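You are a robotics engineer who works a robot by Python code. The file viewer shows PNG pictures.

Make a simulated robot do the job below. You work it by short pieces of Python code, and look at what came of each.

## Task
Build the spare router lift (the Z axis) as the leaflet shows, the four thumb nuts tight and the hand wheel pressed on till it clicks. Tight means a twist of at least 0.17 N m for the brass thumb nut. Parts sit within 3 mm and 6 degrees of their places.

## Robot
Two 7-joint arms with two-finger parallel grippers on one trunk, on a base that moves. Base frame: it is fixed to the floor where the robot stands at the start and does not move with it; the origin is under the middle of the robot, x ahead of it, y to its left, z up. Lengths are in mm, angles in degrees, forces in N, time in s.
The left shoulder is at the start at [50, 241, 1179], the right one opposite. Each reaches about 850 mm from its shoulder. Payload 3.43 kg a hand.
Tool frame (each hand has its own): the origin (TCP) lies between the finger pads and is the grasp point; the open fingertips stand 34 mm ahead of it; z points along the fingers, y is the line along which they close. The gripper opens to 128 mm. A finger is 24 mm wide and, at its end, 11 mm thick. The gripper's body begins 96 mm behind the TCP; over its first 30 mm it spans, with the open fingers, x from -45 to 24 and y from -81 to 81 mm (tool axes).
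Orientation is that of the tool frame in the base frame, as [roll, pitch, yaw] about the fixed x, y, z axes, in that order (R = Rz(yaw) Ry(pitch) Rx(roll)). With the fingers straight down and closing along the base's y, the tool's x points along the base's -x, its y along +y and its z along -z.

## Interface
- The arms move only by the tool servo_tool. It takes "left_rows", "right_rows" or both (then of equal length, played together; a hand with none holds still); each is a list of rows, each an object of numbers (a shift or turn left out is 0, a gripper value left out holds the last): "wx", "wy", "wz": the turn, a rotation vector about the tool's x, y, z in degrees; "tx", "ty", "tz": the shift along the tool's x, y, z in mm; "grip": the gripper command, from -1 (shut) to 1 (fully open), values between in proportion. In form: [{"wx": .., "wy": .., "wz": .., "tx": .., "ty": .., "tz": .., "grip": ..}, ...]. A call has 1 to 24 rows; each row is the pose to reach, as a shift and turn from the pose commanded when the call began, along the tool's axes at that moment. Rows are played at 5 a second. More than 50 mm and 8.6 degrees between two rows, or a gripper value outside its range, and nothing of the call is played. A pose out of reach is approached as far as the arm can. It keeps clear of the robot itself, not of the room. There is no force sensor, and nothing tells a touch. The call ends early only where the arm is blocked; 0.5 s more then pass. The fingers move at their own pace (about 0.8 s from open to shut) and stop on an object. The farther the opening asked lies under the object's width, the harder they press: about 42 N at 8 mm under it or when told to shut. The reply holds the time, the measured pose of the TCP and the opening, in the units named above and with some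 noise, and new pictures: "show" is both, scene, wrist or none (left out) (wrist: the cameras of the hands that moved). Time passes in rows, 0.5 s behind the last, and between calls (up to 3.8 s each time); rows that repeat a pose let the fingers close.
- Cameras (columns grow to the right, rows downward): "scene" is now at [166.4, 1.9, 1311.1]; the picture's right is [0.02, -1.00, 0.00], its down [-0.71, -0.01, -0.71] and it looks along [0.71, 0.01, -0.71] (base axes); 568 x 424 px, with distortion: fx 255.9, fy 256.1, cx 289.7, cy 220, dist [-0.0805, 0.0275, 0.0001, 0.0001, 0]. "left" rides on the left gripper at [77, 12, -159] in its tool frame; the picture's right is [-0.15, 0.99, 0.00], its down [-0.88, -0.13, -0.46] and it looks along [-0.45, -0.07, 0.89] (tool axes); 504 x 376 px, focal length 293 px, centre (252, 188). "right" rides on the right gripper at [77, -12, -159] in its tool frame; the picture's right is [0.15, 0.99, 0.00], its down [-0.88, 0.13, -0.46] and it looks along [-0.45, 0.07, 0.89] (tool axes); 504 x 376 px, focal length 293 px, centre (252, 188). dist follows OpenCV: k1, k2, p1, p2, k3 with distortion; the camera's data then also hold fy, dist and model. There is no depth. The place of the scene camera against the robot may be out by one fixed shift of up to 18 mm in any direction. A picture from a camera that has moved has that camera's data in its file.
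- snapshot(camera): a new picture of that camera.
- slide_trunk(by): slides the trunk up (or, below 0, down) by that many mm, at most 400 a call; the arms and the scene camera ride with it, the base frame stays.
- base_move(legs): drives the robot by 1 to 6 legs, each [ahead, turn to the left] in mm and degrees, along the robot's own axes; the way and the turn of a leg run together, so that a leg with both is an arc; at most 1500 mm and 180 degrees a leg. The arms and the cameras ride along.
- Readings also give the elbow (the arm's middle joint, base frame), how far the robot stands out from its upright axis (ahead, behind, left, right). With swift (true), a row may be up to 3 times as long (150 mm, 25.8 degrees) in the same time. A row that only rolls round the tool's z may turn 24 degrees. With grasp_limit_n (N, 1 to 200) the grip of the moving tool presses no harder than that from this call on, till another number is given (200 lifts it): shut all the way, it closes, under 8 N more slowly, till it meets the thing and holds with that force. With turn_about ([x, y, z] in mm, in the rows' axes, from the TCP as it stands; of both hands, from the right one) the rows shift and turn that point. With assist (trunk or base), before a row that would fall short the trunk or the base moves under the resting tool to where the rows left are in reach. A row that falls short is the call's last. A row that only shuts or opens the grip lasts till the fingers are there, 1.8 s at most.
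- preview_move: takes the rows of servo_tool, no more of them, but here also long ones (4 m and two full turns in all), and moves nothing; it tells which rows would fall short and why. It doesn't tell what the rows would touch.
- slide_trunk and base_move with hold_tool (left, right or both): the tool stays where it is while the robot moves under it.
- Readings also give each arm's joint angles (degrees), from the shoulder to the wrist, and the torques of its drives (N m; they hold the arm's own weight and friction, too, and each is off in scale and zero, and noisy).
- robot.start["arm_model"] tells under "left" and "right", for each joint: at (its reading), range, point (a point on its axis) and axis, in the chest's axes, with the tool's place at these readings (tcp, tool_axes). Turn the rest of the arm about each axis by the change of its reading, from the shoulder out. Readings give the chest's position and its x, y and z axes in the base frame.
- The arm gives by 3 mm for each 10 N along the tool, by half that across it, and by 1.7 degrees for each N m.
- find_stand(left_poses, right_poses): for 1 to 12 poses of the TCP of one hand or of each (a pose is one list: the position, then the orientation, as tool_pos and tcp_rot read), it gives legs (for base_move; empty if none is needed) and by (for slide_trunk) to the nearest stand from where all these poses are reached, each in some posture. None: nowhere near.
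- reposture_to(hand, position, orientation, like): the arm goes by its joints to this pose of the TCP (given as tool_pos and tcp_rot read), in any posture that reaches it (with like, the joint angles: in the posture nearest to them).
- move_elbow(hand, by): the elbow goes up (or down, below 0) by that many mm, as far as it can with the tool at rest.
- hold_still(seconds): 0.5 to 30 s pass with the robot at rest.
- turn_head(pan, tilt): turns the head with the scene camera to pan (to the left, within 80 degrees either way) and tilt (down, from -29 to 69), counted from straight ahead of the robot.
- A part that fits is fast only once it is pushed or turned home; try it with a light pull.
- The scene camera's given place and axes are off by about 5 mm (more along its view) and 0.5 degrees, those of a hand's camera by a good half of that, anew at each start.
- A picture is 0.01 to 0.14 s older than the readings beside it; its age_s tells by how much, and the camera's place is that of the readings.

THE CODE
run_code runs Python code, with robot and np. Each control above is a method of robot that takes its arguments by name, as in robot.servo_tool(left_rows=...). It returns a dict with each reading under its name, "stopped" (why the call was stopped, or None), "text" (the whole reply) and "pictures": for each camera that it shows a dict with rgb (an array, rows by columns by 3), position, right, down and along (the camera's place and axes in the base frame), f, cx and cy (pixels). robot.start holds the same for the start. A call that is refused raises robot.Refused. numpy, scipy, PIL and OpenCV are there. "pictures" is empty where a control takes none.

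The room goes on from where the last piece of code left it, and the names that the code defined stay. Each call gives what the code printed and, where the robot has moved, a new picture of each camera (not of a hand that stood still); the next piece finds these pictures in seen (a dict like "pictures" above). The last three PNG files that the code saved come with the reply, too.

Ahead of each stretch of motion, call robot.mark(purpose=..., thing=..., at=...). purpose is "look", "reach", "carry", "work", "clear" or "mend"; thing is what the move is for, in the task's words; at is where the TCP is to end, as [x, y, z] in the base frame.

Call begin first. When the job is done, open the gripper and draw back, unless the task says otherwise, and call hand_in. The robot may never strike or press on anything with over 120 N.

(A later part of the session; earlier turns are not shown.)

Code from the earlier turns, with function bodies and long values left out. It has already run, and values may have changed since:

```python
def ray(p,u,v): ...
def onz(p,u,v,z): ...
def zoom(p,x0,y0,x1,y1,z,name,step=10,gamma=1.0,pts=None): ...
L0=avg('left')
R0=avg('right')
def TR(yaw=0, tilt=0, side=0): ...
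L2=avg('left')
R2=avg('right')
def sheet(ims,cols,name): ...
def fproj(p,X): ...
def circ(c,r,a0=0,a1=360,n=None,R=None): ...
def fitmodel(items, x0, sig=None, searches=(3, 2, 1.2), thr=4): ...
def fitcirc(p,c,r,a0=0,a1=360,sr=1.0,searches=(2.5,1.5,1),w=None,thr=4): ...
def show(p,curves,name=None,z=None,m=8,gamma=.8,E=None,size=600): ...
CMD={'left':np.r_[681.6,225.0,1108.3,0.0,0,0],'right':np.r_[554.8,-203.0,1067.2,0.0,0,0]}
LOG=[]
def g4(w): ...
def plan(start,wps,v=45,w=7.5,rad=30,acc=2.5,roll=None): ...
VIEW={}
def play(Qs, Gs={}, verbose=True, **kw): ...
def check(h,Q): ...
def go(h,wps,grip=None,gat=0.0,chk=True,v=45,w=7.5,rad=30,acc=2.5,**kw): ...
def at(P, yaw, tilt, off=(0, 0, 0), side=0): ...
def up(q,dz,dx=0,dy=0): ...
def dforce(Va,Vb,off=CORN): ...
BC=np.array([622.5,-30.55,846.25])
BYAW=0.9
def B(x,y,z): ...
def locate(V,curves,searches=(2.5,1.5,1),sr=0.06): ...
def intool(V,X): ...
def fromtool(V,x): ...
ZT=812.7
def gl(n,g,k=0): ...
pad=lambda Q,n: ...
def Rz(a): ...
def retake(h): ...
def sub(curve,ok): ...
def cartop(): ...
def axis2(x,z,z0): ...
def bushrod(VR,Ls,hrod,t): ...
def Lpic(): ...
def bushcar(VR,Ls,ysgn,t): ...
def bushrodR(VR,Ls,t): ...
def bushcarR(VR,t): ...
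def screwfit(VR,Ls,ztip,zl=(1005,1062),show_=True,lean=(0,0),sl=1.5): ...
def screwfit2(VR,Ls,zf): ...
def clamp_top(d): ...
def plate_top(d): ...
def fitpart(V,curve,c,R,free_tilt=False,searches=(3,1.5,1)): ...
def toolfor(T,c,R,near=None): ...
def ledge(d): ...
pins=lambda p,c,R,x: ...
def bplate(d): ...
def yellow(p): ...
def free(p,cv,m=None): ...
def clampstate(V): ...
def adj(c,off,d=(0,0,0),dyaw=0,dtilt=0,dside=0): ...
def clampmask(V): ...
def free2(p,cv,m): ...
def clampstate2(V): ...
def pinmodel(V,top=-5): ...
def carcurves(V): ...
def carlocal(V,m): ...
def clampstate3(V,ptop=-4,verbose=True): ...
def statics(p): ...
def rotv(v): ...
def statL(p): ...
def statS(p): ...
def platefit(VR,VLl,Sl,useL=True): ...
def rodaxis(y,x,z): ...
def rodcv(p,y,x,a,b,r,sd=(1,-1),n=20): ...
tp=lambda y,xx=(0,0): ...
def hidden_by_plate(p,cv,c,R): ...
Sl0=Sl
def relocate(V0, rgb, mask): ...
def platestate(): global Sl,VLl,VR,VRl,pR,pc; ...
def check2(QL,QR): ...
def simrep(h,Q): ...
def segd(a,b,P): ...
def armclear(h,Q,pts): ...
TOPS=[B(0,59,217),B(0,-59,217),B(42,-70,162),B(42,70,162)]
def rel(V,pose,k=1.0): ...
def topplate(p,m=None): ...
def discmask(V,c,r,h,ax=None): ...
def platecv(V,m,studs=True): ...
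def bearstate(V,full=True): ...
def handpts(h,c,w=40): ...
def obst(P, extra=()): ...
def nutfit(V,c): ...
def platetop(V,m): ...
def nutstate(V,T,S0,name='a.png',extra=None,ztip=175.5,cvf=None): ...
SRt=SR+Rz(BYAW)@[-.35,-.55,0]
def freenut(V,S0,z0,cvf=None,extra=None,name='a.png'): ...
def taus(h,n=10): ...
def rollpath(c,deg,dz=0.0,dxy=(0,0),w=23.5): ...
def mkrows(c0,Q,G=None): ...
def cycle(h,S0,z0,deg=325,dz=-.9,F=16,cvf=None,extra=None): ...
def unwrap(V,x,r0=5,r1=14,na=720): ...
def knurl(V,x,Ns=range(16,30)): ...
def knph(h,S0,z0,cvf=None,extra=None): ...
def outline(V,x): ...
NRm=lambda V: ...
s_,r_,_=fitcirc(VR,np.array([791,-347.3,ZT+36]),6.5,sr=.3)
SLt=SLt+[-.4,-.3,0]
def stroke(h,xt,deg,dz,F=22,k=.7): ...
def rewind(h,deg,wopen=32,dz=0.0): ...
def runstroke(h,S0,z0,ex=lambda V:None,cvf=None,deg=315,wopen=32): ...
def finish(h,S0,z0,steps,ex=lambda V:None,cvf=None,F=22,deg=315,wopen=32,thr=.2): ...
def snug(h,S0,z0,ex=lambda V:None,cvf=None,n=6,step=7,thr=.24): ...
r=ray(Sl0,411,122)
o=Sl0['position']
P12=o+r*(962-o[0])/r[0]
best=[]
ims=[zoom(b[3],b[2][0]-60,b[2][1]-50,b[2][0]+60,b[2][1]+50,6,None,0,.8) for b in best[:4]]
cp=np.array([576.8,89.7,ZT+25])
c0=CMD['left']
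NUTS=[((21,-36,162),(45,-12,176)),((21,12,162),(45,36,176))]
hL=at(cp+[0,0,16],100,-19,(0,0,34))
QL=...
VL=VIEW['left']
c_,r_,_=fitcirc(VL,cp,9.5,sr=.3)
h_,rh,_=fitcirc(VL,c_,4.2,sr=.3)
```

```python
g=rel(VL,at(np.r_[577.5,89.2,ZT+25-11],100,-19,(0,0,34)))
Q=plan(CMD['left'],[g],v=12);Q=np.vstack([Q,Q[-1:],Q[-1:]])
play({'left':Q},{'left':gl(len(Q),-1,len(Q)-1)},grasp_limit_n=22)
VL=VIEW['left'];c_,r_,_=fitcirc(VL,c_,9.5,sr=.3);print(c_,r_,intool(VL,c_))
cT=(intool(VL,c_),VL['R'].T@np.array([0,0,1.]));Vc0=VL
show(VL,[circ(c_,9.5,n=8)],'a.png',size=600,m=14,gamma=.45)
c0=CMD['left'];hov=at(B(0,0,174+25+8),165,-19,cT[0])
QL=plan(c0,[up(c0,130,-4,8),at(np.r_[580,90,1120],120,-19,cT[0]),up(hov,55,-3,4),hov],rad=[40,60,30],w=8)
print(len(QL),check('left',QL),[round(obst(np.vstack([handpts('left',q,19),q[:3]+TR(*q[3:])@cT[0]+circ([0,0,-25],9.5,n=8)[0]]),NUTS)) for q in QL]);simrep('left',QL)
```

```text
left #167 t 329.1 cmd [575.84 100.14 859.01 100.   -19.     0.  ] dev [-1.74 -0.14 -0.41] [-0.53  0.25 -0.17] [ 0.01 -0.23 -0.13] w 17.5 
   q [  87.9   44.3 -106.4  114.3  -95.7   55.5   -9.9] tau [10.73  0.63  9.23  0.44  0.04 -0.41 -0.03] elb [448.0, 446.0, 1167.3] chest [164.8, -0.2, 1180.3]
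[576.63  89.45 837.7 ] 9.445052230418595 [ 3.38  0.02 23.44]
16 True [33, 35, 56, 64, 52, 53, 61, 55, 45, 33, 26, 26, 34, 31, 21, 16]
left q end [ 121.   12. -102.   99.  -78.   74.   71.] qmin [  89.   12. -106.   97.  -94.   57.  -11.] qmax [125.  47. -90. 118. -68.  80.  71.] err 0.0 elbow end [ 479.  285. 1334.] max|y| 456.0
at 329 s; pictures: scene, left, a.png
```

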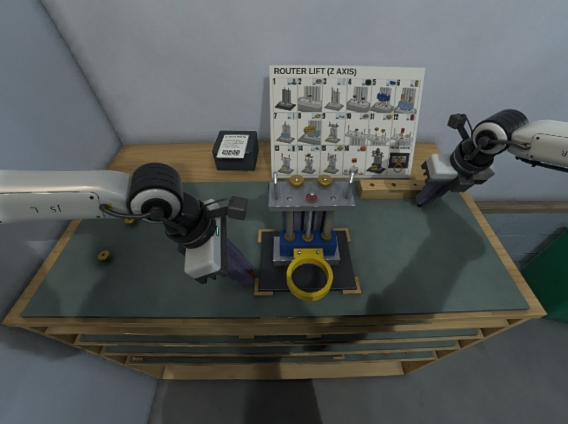

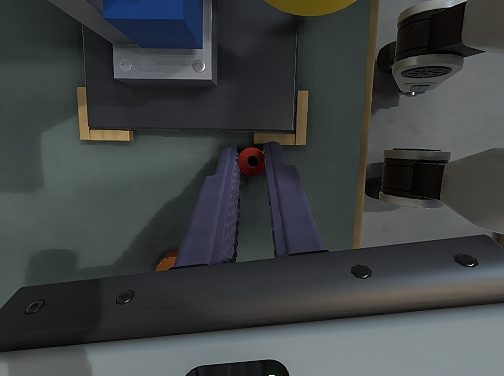

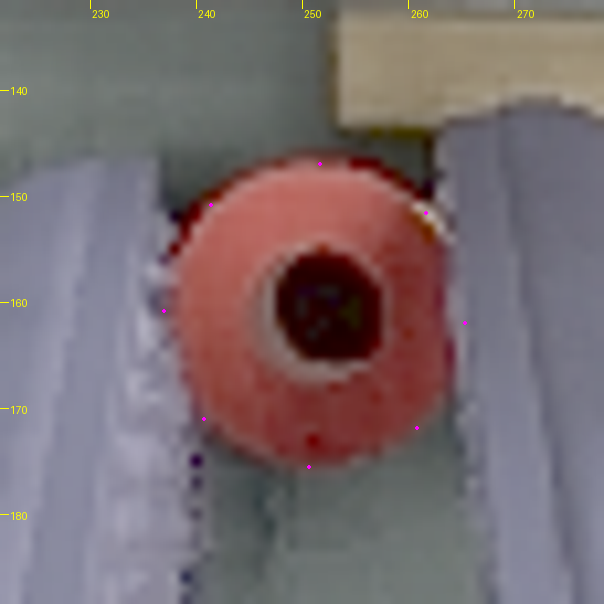

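```python
robot.mark(purpose='carry',thing='red coupling',at=list(hov[:3]))
play({'left':QL})
def nutsmask(V): return discmask(V,SRt+[0,0,176],12.5,14)|discmask(V,SLt+[0,0,176],12.5,14)
def sleevestate(V,T,r,h,S0,ztip,rtip,extra=None,cvf=None):
    c=fromtool(V,T[0]);m=discmask(V,c,r+.5,h)|nutsmask(V)
    if extra is not None:m|=extra(V)
    cv=(cvf or platetop)(V,m);Vl=locate(V,[cv],(3,1.5,1),sr=.07)
    c=fromtool(Vl,T[0]);ax=Vl['R']@T[1];b=c-h*ax
    print('top',(c-S0)@Rz(BYAW),'bottom',(b-S0)@Rz(BYAW))
    a=show(Vl,[cv],size=800,m=10);bb=show(Vl,[circ(c,r,n=12),circ(S0+[0,0,ztip],rtip,n=10)],size=800,m=5,gamma=.55);sheet([a,bb],2,'a.png');return Vl,b
V168,b=sleevestate(VIEW['left'],cT,9.5,25,B(0,0,0),174,3)
```

```text
left #168 t 332.8 cmd [ 612.05  -27.73 1074.32  165.    -19.      0.  ] dev [-0.05  1.23  0.38] [-0.37  2.8  -0.01] [0.07 0.27 0.03] w 17.2 
   q [ 122.1   11.8 -102.9   99.5  -77.5   73.3   70.7] tau [11.44  2.73  8.59 -2.6  -0.49 -0.29 -0.09] elb [480.3, 286.0, 1337.3] chest [164.5, -0.5, 1178.6]
locate [-1.4  -1.33  1.55  0.01  0.   -0.03] mad 0.1 n 87 sd [0.3  0.31 0.16]
top [ -1.7    0.76 208.69] bottom [ -1.93   0.75 183.69]
at 333 s; pictures: scene, left, a.png
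```

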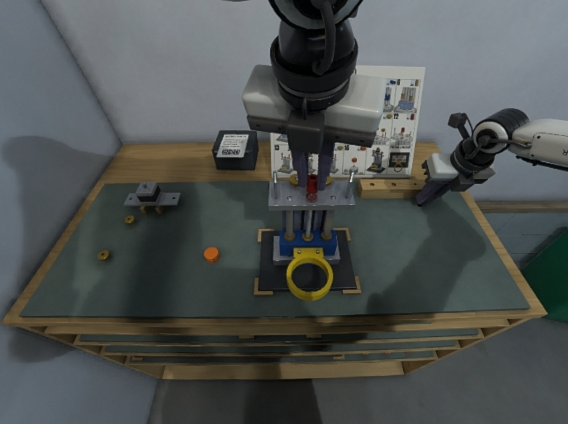

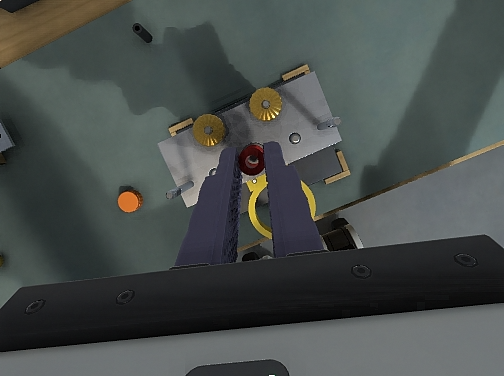

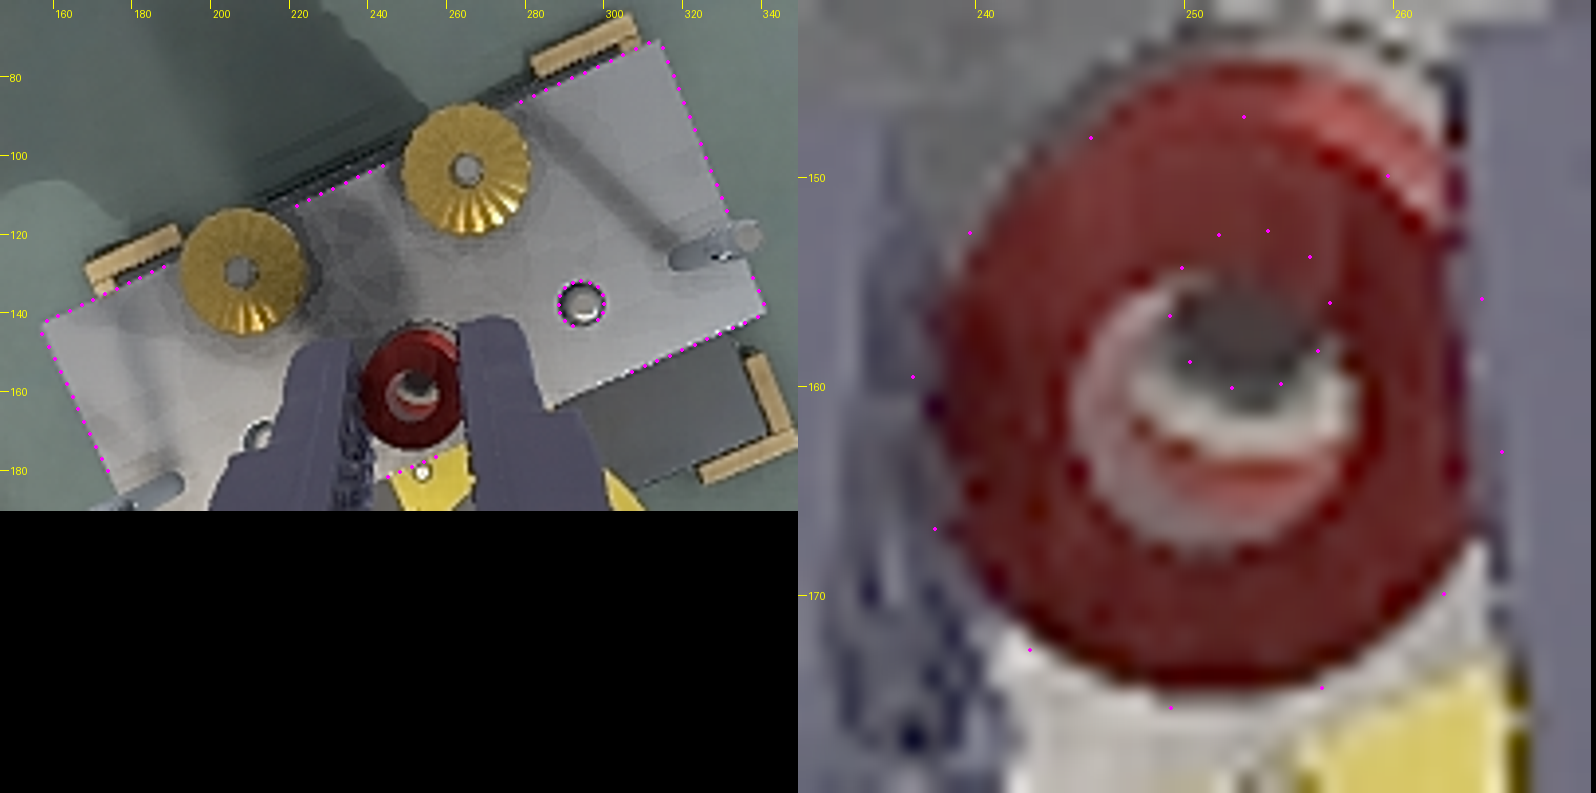

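```python
print(fproj(V168,b[None]),fproj(V168,B(0,0,174)[None]))
d=B(0,0,176.2)-b
go('left',up(CMD['left'],d[2],.9*d[0],.9*d[1]),v=4)
V169,b=sleevestate(VIEW['left'],cT,9.5,25,B(0,0,0),174,3)
```

```text
[[252.76 159.64]] [[253.14 156.32]]
left #169 t 334.0 cmd [ 613.8   -28.38 1066.82  165.    -19.      0.  ] dev [-0.2  -0.92 -0.22] [0.68 0.95 0.52] [0.1  0.22 0.13] w 17.2 
   q [ 121.5   11.4 -103.4   99.5  -78.3   72.7   71. ] tau [11.74  2.47  8.86 -2.45 -0.46 -0.18  0.  ] elb [479.6, 285.2, 1335.6] chest [164.5, -0.4, 1178.6]
locate [-2.07  0.01  1.84  0.02  0.   -0.06] mad 0.12 n 83 sd [0.29 0.3  0.15]
top [ -0.18  -0.58 201.46] bottom [ -0.4   -0.62 176.46]
at 334 s; pictures: scene, left, a.png
```

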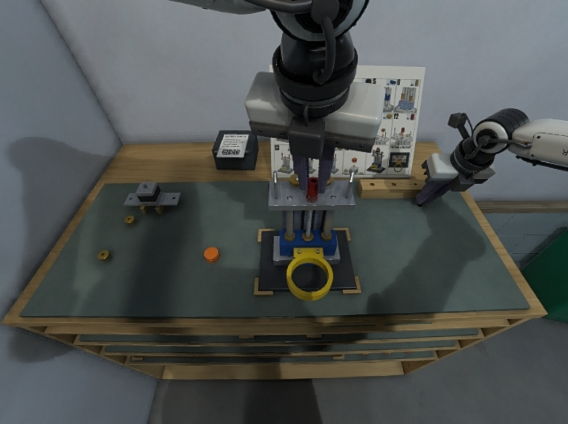

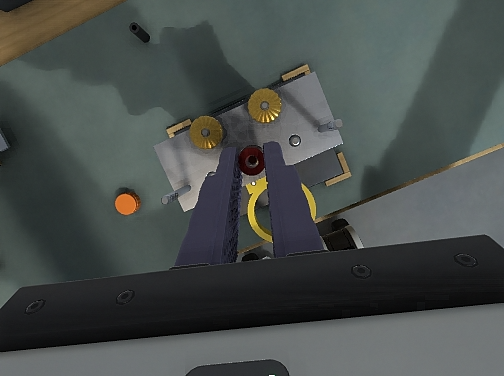

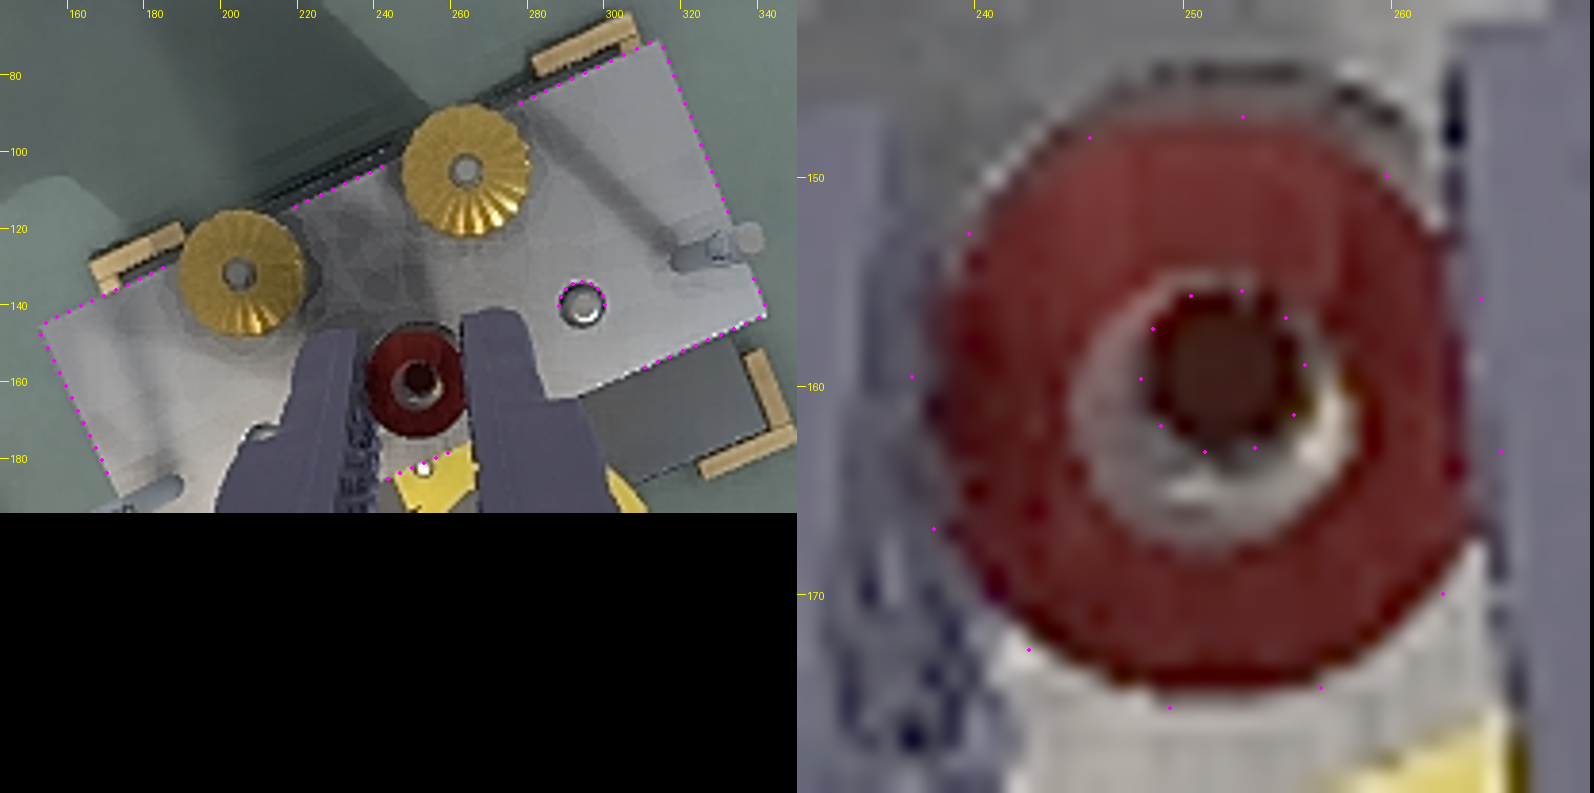

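```python
VfreeL=VIEW['left'];c_=CMD['left']
go('left',[up(c_,-1.5,.3,.4),up(c_,-7,.3,.4)],v=2.5,rad=1)
V170,b=sleevestate(VIEW['left'],cT,9.5,25,B(0,0,0),174,3);print(dforce(VfreeL,VIEW['left'],cT[0]+25*-cT[1]))
```

```text
left #170 t 335.5 cmd [ 614.1   -27.98 1059.82  165.    -19.      0.  ] dev [-0.4  -0.02 -0.52] [-0.4   1.14 -0.26] [0.04 0.23 0.1 ] w 17.2 
   q [ 120.9   11.5 -104.   100.2  -79.1   72.    71.7] tau [11.23  1.71  8.57 -2.36 -0.4  -0.16 -0.04] elb [483.0, 286.0, 1333.6] chest [164.5, -0.5, 1178.6]
locate [-1.98 -0.31  1.69  0.02  0.01 -0.03] mad 0.14 n 87 sd [0.28 0.29 0.14]
top [ -0.43   0.05 193.77] bottom [ -0.65   0.02 168.77]
(array([-0.11,  0.11,  1.24]), array([1.03]))
at 336 s; pictures: scene, left, a.png
```

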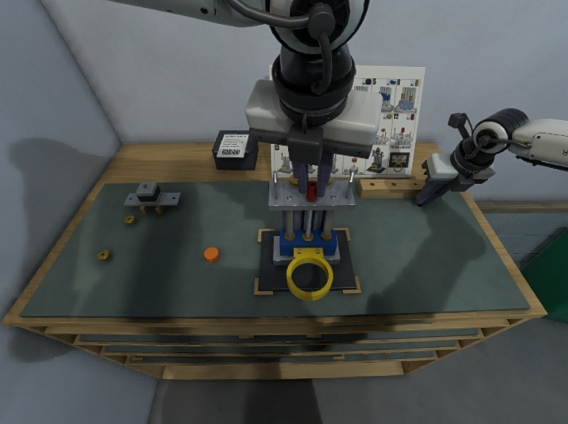

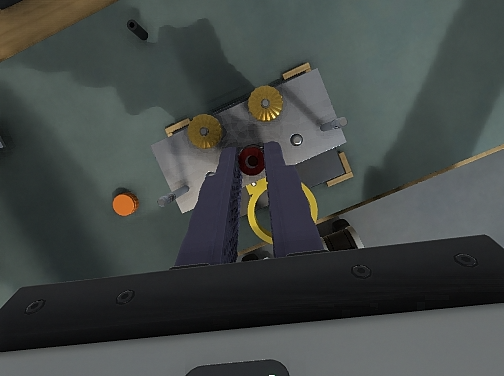

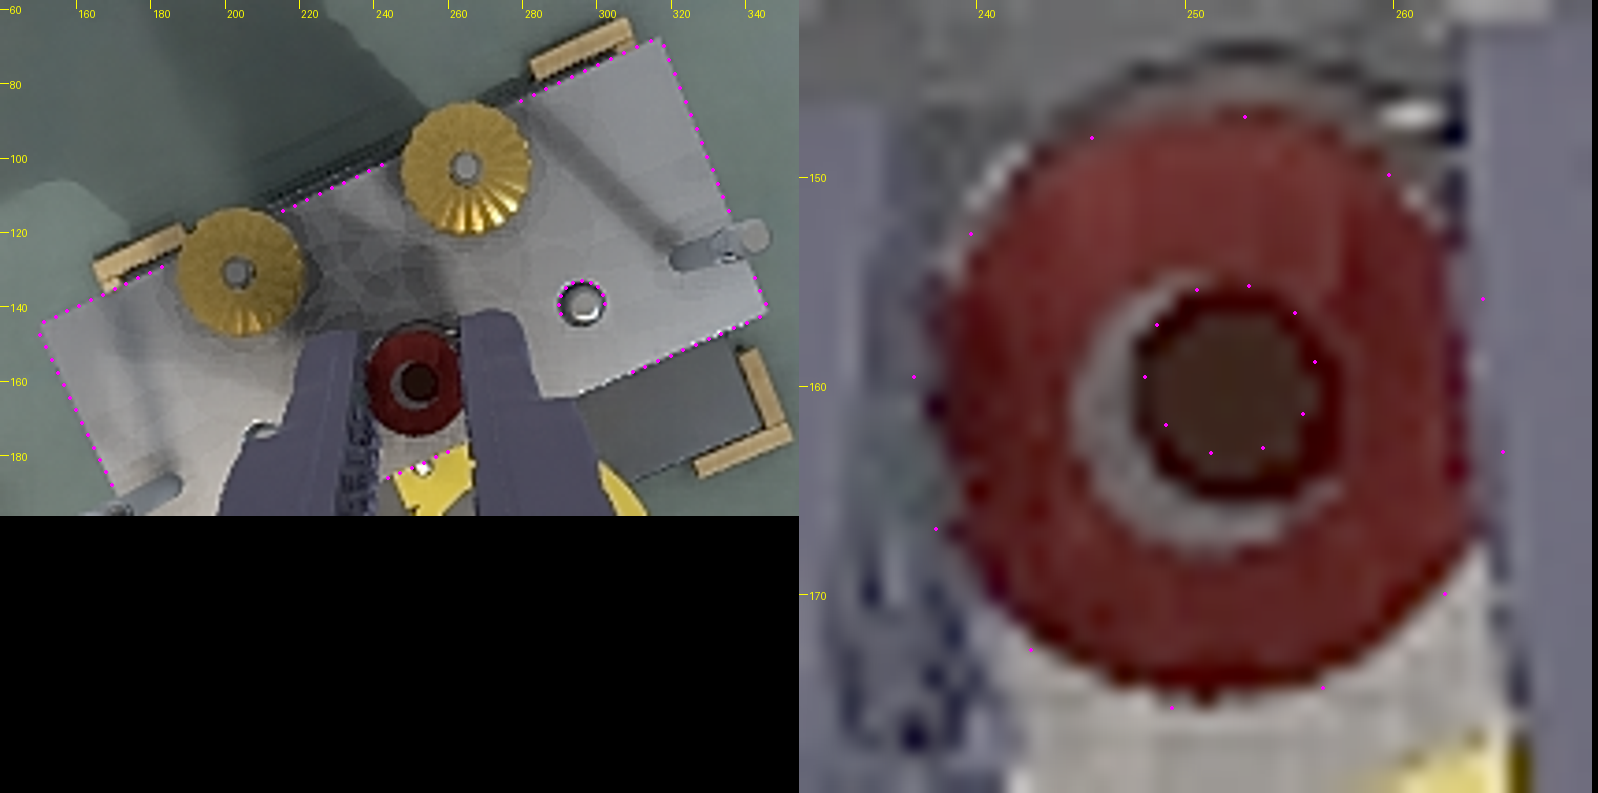

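```python
go('left',up(CMD['left'],-5.8,.2,0),v=3)
V171,b=sleevestate(VIEW['left'],cT,9.5,25,B(0,0,0),174,3);print(dforce(VfreeL,VIEW['left'],cT[0]+25*-cT[1]))
VR=LOG[149];s_,r_,_=fitcirc(VR,s_,6.5,sr=.3);h_,rh,_=fitcirc(VR,s_,3.2,sr=.3);print(intool(VR,s_),r_,intool(VR,h_),rh)
show(retake('right'),[circ(s_,6.5,n=8)],'b.png',size=600,m=8,gamma=.45)
```

```text
left #171 t 336.8 cmd [ 614.3   -27.98 1054.02  165.    -19.      0.  ] dev [-2.5  -0.62  3.28] [-1.43  0.05  3.84] [ 0.04 -0.23  0.23] w 17.2 
   q [ 120.7   11.4 -104.2  100.6  -79.8   71.5   72.3] tau [ 8.21  1.55  4.8  -1.55  0.14  0.06  0.01] elb [483.0, 286.0, 1333.6] chest [164.1, -0.4, 1178.7]
locate [-0.77 -0.04  1.14  0.03  0.    0.05] mad 0.17 n 84 sd [0.28 0.29 0.15]
top [ -0.45  -0.57 191.46] bottom [ -0.49  -0.69 166.46]
(array([-1.39,  0.03, 10.99]), array([9.24]))
[ 5.83  0.03 18.95] 6.238991987909913 [ 5.89 -0.05 18.97] 3.3690077035631405
at 337 s; pictures: scene, a.png, b.png
```

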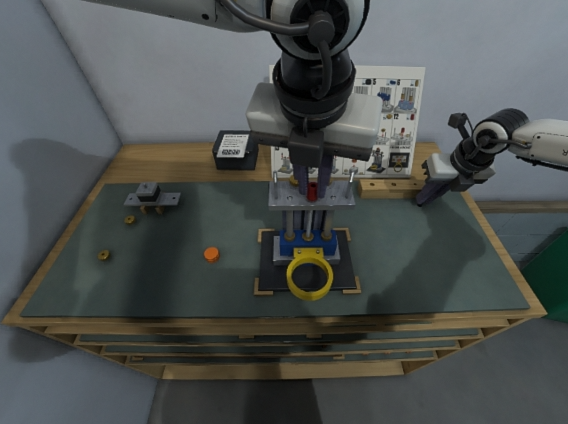

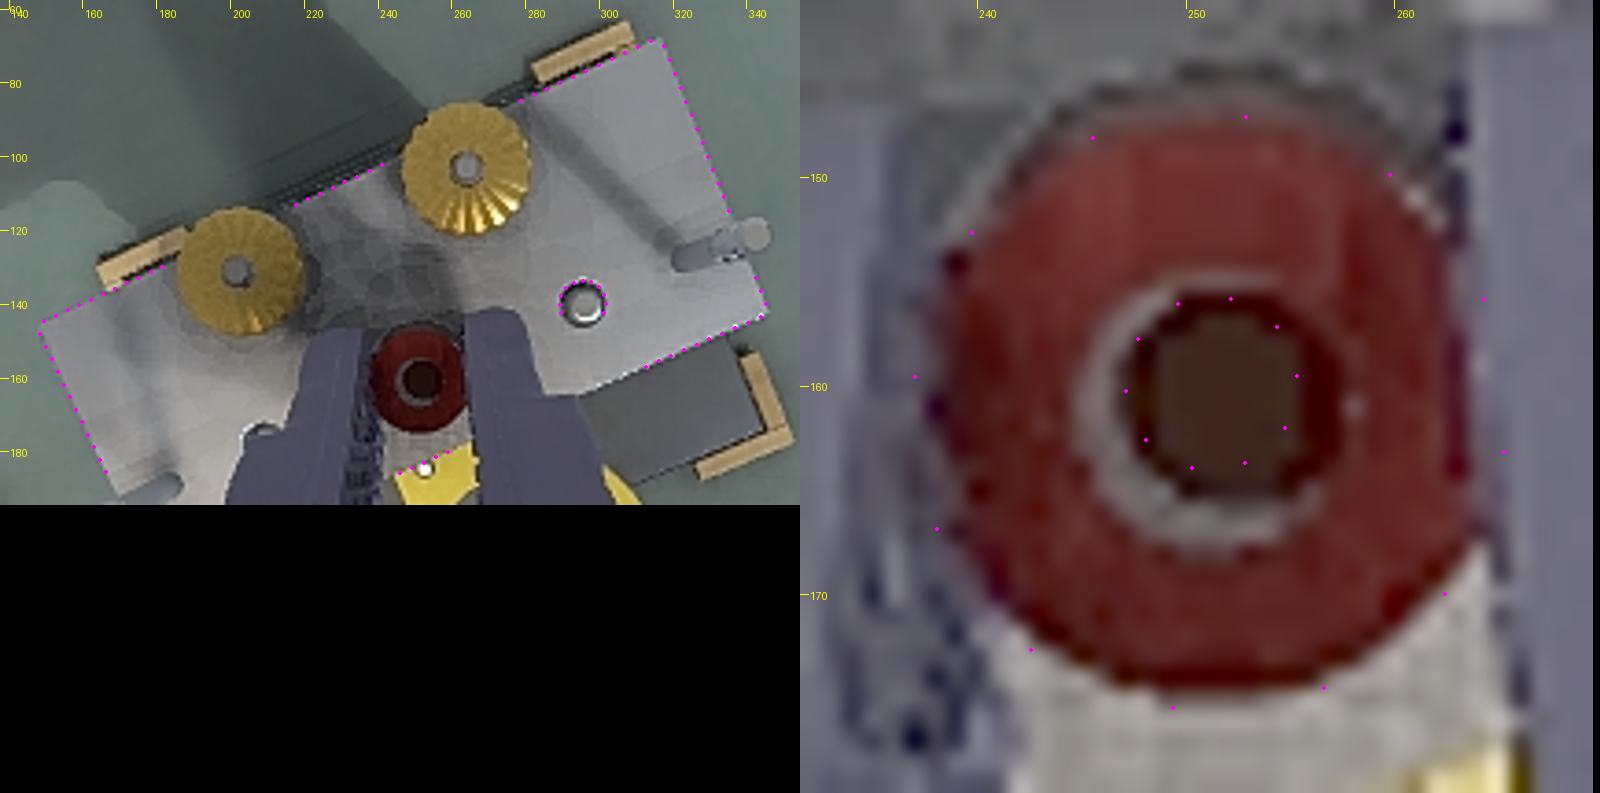

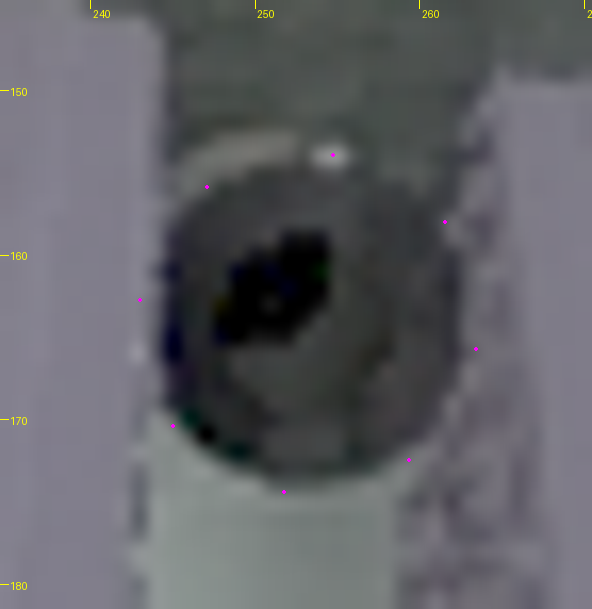

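```python
sTR=(np.array([5.86,-.02,18.96]),LOG[149]['R'].T@np.array([0,0,1.]))
c0=CMD['left'];s1=np.array([831.9,53.9,ZT+36])
hL=at(s1+[0,0,16],150,-19,(0,0,34))
QL=plan(c0,[up(c0,75,5,0),at(np.r_[790,35,1075],155,-19,(0,0,34)),up(hL,70),hL],rad=[30,70,40],v=40)
LSR=B(0,-58,0);LSL=B(0,58,0)
cr=CMD['right'];hovR=at(LSR+[0,0,217+36+8],-175,-19,sTR[0])
QR=plan(cr,[up(cr,150,-10,0),up(hovR,22,25,-45),hovR],rad=[90,30],v=42)
QR=np.vstack([np.tile(cr,(3,1)),QR])
print(len(QL),len(QR),check2(QL,QR));simrep('left',QL);simrep('right',QR)
CPL=NUTS+[((-9.5,-9.5,162),(9.5,9.5,190))]
print([round(obst(handpts('left',q,28),NUTS)) for q in QL],armclear('left',np.vstack([QL,[up(hL,-32)]]),TOPS))
print([round(obst(np.vstack([handpts('right',q,12),q[:3]+TR(*q[3:])@sTR[0]+circ([0,0,-36],6.5,n=8)[0]]),CPL)) for q in QR])
n=max(len(QL),len(QR));print([round(np.linalg.norm(handpts('left',a)[:,None]-handpts('right',b)[None],axis=2).min()) for a,b in zip(pad(QL,n),pad(QR,n))])
print(handpts('left',up(hL,-32)).max(0))
```

```text
every row is in reach
14 17 True
left q end [  92.   10. -107.   53.  -82.   59.   13.] qmin [  92.   10. -107.   53.  -82.   59.   13.] qmax [ 124.   14. -100.  100.  -74.   78.   71.] err 0.0 elbow end [ 522.  277. 1181.] max|y| 295.0
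right q end [121.  31. -94. 108. -79.  87.  72.] qmin [  90.   31. -107.   75.  -95.   57.   30.] qmax [122.  51. -94. 108. -79.  89.  72.] err 0.0 elbow end [ 451. -383. 1320.] max|y| 470.0
[11, 18, 33, 49, 63, 76, 93, 103, 90, 70, 55, 50, 46, 44] [239. 260. 290. 286. 278. 275. 267. 251. 229. 207. 187. 168. 156. 153. 134.]
[168, 168, 168, 168, 170, 171, 171, 168, 147, 128, 117, 106, 79, 57, 29, 11, 8]
[213, 218, 229, 236, 239, 242, 233, 221, 204, 192, 184, 182, 169, 159, 150, 136, 131]
[ 870.39  176.9  1076.76]
at 337 s; pictures: scene
```

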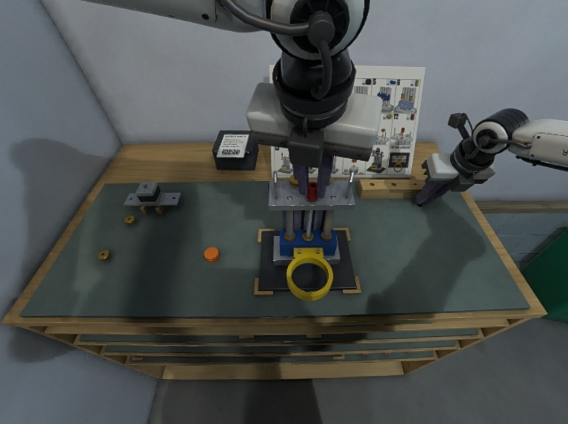

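```python
robot.mark(purpose='clear',thing='red coupling',at=list(up(c0,75)[:3]))
robot.servo_tool(left_rows=[{'grip':g4(26)}],grasp_limit_n=200)
robot.mark(purpose='carry',thing='spacer',at=list(hovR[:3]))
play({'left':QL,'right':QR})
VL=VIEW['left'];s1m,r_,_=fitcirc(VL,s1,6.5,sr=.3);h_,rh,_=fitcirc(VL,s1m,3.3,sr=.3);print(s1m,r_,h_,rh)
cpm=lambda V:discmask(V,B(0,0,190),10,26)
V173,b=sleevestate(VIEW['right'],sTR,6.5,36,LSR,217,2.3,cpm)
show(VL,[circ(s1m,6.5,n=8)],'b.png',size=500,m=14,gamma=.45)
```

```text
left #172 t 341.4 cmd [822.31  59.43 896.85 150.   -19.     0.  ] dev [-0.31 -0.93  1.75] [-0.13  0.83  0.4 ] [0.16 0.24 0.16] w 25.9 
   q [  91.8   10.5 -107.3   53.6  -82.6   59.1   13.4] tau [16.99  0.98  7.52 -1.35 -0.08 -0.44 -0.06] elb [521.3, 279.7, 1182.4] chest [164.5, -0.4, 1179.0]
right #173 t 341.4 cmd [ 611.74  -89.58 1123.27 -175.    -19.      0.  ] dev [-1.04 -0.72 -0.27] [-1.28  0.6  -0.39] [-0.13  0.01 -0.12] w 11.9 
   q [122.5  30.8 -95.7 108.3 -78.2  86.   71.9] tau [10.81 -0.99  5.6  -3.14 -0.49 -0.19 -0.08] elb [447.3, -381.8, 1326.8] chest [164.5, -0.4, 1179.0]
[832.68  53.4  848.7 ] 6.406954655806813 [832.58  53.42 848.7 ] 3.184688995273414
locate [-0.85 -0.19  1.38  0.03 -0.01 -0.1 ] mad 0.13 n 99 sd [0.35 0.36 0.24]
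top [ -2.02  -0.1  262.04] bottom [ -1.93  -0.16 226.04]
at 341 s; pictures: scene, right, left, a.png, b.png
```

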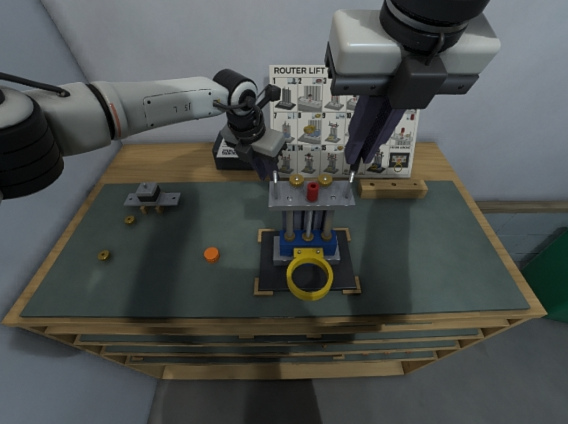

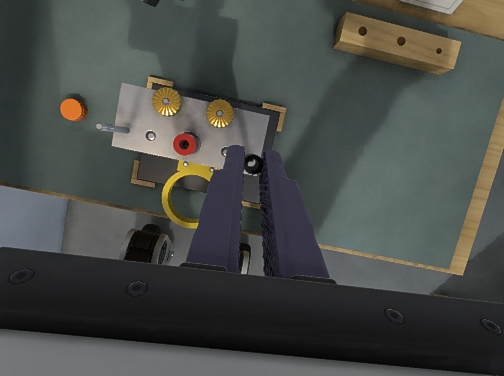

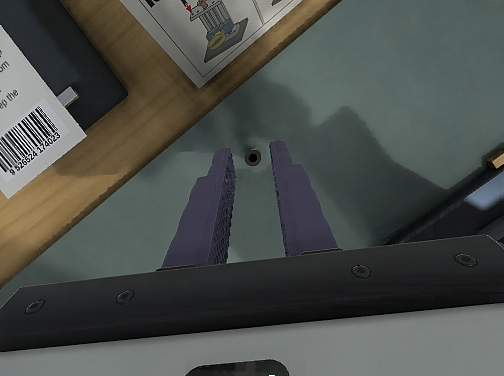

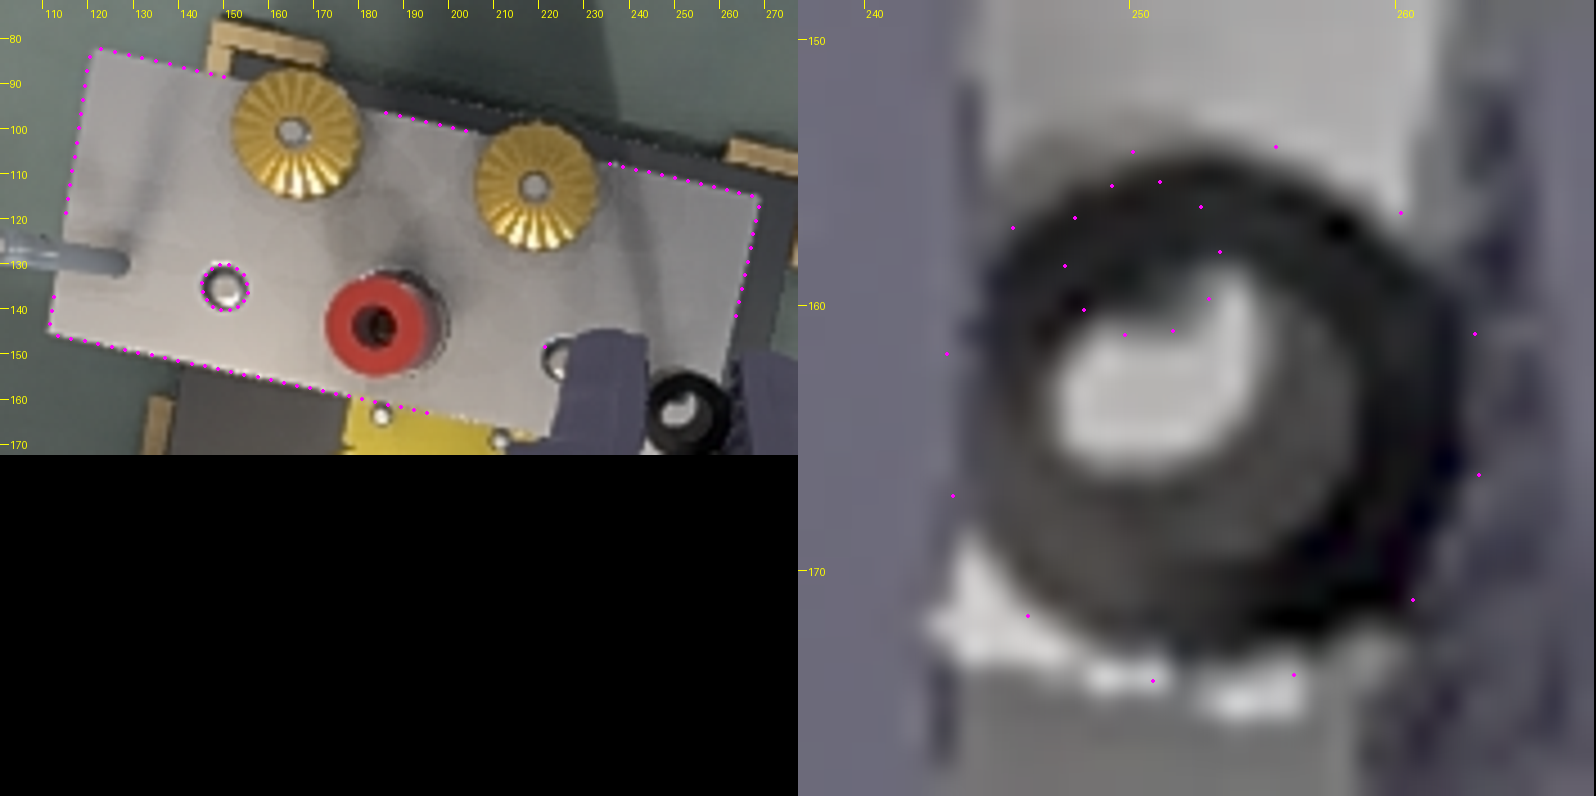

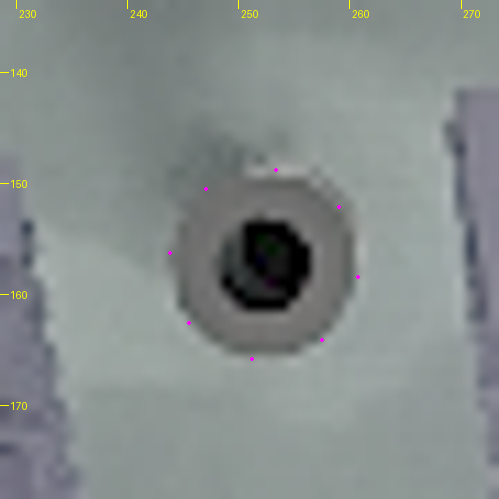

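```python
print(fproj(V173,b[None]))
x,i=fitmodel([(V173,lambda x:sub(circ([x[0],x[1],b[2]],3.3,n=36),np.array([(lambda u:(u[0]-250.4)*.6+(u[1]-161.7)*.8>1.)(u) for u in fproj(V173,circ(b,3.3,n=36)[0])])))],b[:2],[1,1],(1.5,1,.8));print('bottom seen',x-b[:2],i['mad'],i['sd'])
d=LSR+[0,0,219.3]-b
QR=plan(CMD['right'],[up(CMD['right'],d[2],.9*d[0],.9*d[1])],v=4)
g=rel(VL,at(np.r_[832.6,53.4,ZT+36-16],150,-19,(0,0,34)));QL=plan(CMD['left'],[g],v=12)
play({'left':QL,'right':QR})
V175,b=sleevestate(VIEW['right'],sTR,6.5,36,LSR,217,2.3,cpm);print(fproj(V175,b[None]))
VL=VIEW['left'];s1m,r_,_=fitcirc(VL,s1m,6.4,sr=.3);print(intool(VL,s1m),r_)
```

```text
[[250.69 161.27]]
bottom seen [-0.25  0.13] 0.07 [0.09 0.08]
left #174 t 342.8 cmd [823.23  58.99 863.77 150.   -19.     0.  ] dev [-0.33 -1.59  0.83] [-0.42  0.6  -0.09] [0.11 0.31 0.17] w 25.9 
   q [  88.2    9.4 -108.1   51.4  -83.9   56.2   12.8] tau [16.59  0.08  7.67 -1.02 -0.16 -0.49  0.03] elb [524.9, 271.3, 1163.5] chest [164.6, -0.4, 1179.0]
right #175 t 342.8 cmd [ 613.48  -89.41 1116.53 -175.    -19.      0.  ] dev [-0.68 -1.39  1.87] [-0.27 -0.73  1.98] [-0.04  0.03 -0.07] w 11.9 
   q [121.9  30.9 -96.  108.6 -78.9  85.5  72. ] tau [11.18 -0.84  5.82 -2.98 -0.47 -0.16 -0.04] elb [449.0, -381.9, 1325.6] chest [164.6, -0.4, 1179.0]
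locate [-1.71  0.67  0.04  0.04 -0.   -0.11] mad 0.12 n 102 sd [0.34 0.35 0.23]
top [ -0.48  -0.07 256.21] bottom [ -0.4   -0.16 220.21]
[[250.69 161.27]]
[ 6.27 -0.99 18.42] 6.3949889464024094
at 343 s; pictures: scene, right, left, a.png
```

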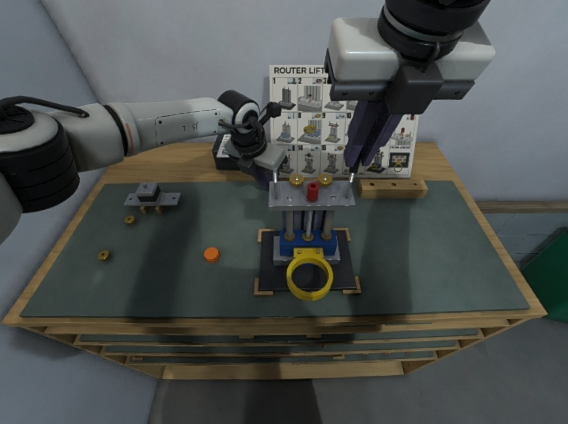

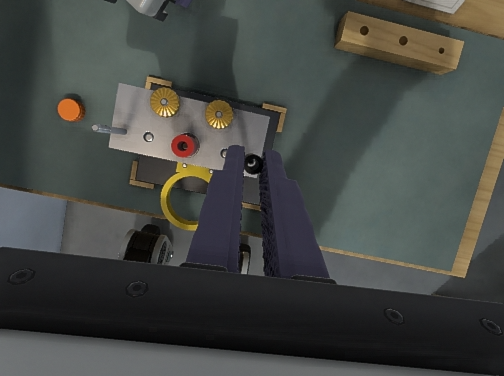

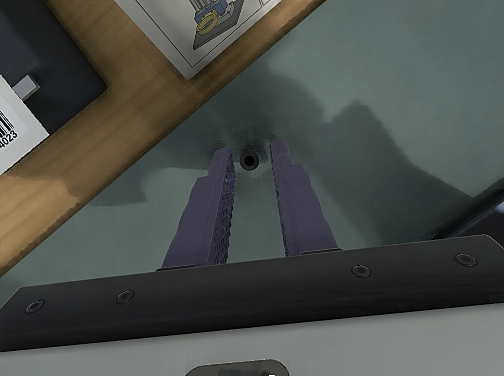

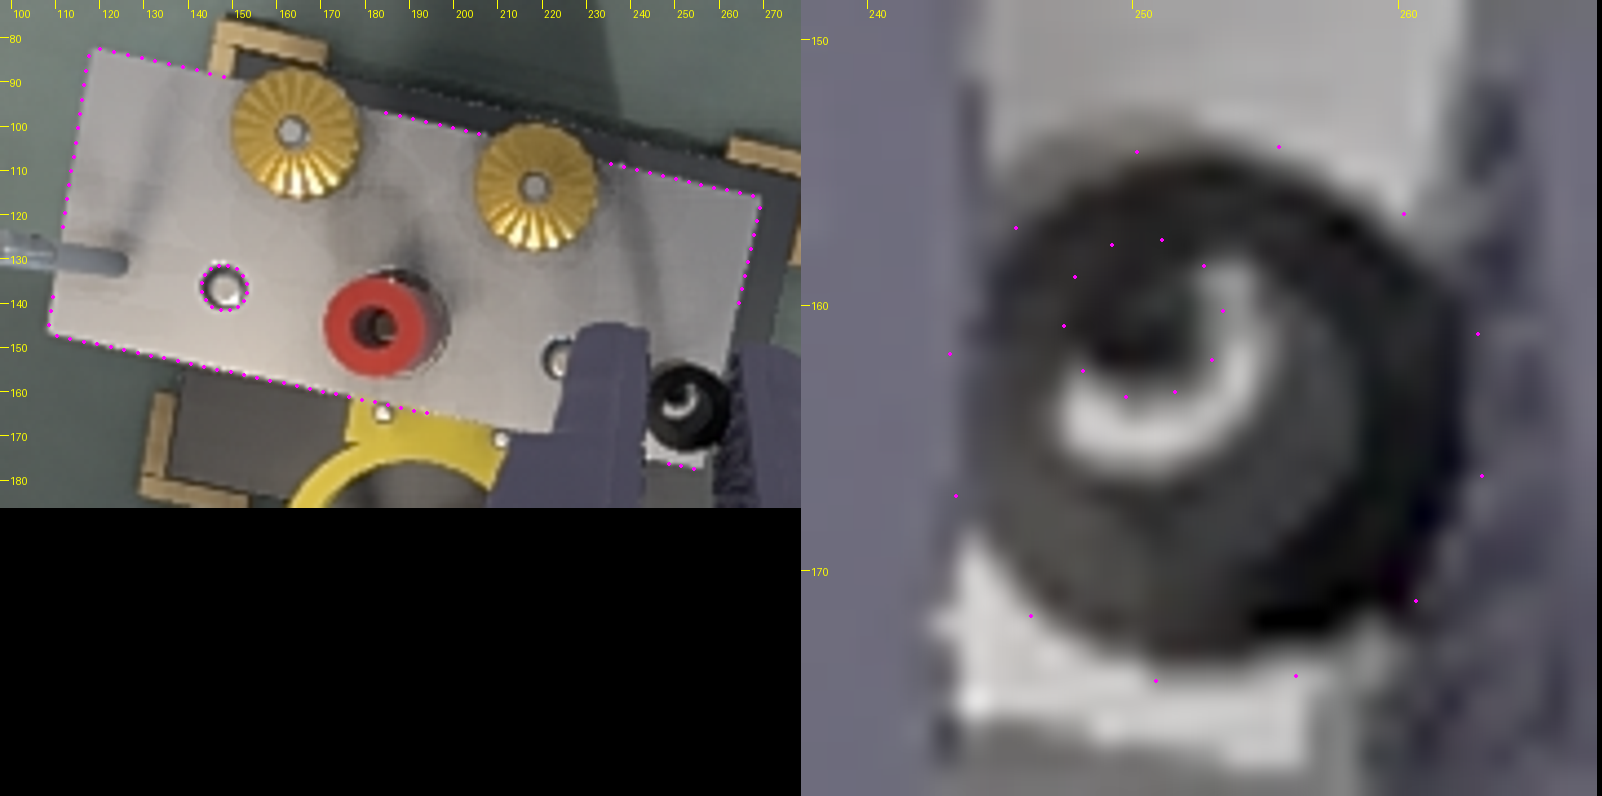

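```python
zt=BC[2]+217
pt=onz(V175,249.7,159.7,zt);pb=onz(V175,250.45,161.6,b[2]);print(pt-LSR,pb-b,pt-pb)
d=.65*(pt-pb)+.35*(LSR-pb);print(d)
VfreeR=VIEW['right'];c_=CMD['right']
QR=plan(c_,[up(c_,-2,.9*d[0],.9*d[1]),up(c_,-8,.9*d[0],.9*d[1])],v=2.5,rad=1)
cl=CMD['left'].copy();cl[:3]+=TR(*cl[3:])@np.array([0,-.8,0]);QL=np.array([cl,cl])
play({'left':QL,'right':QR},{'left':[None,-1]},grasp_limit_n=22)
V177,b=sleevestate(VIEW['right'],sTR,6.5,36,LSR,217,2.3,cpm);print(dforce(VfreeR,VIEW['right'],sTR[0]-36*sTR[1]))
```

```text
[  0.48   0.66 217.  ] [-0.28  0.12  0.  ] [ 1.16  0.7  -3.21]
[  0.99   0.47 -79.16]
left #176 t 344.5 cmd [823.63  59.68 863.77 150.   -19.     0.  ] dev [-0.73  0.92  0.03] [-1.1   1.13  0.52] [0.15 0.32 0.17] w 12.1 
   q [  88.2    9.4 -108.    51.   -83.8   56.3   12.5] tau [16.59  0.27  7.7  -0.85 -0.12 -0.34 -0.05] elb [524.9, 271.3, 1163.5] chest [164.5, -0.4, 1179.0]
right #177 t 344.5 cmd [ 614.37  -88.99 1108.53 -175.    -19.      0.  ] dev [-0.97 -1.01  1.57] [-3.17 -1.91  0.67] [-0.04  0.07 -0.15] w 11.9 
   q [121.1  31.1 -96.5 109.3 -79.8  84.7  72.5] tau [11.08 -0.47  5.92 -2.54 -0.37 -0.17 -0.02] elb [450.5, -385.4, 1321.5] chest [164.5, -0.4, 1179.0]
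locate [-0.4   0.24  0.62  0.04 -0.02 -0.13] mad 0.13 n 101 sd [0.33 0.34 0.22]
top [  0.15  -0.46 247.98] bottom [  0.2   -0.49 211.98]
(array([ 0.41, -0.09, -0.02]), array([0.51]))
at 344 s; pictures: scene, right, left, a.png
```

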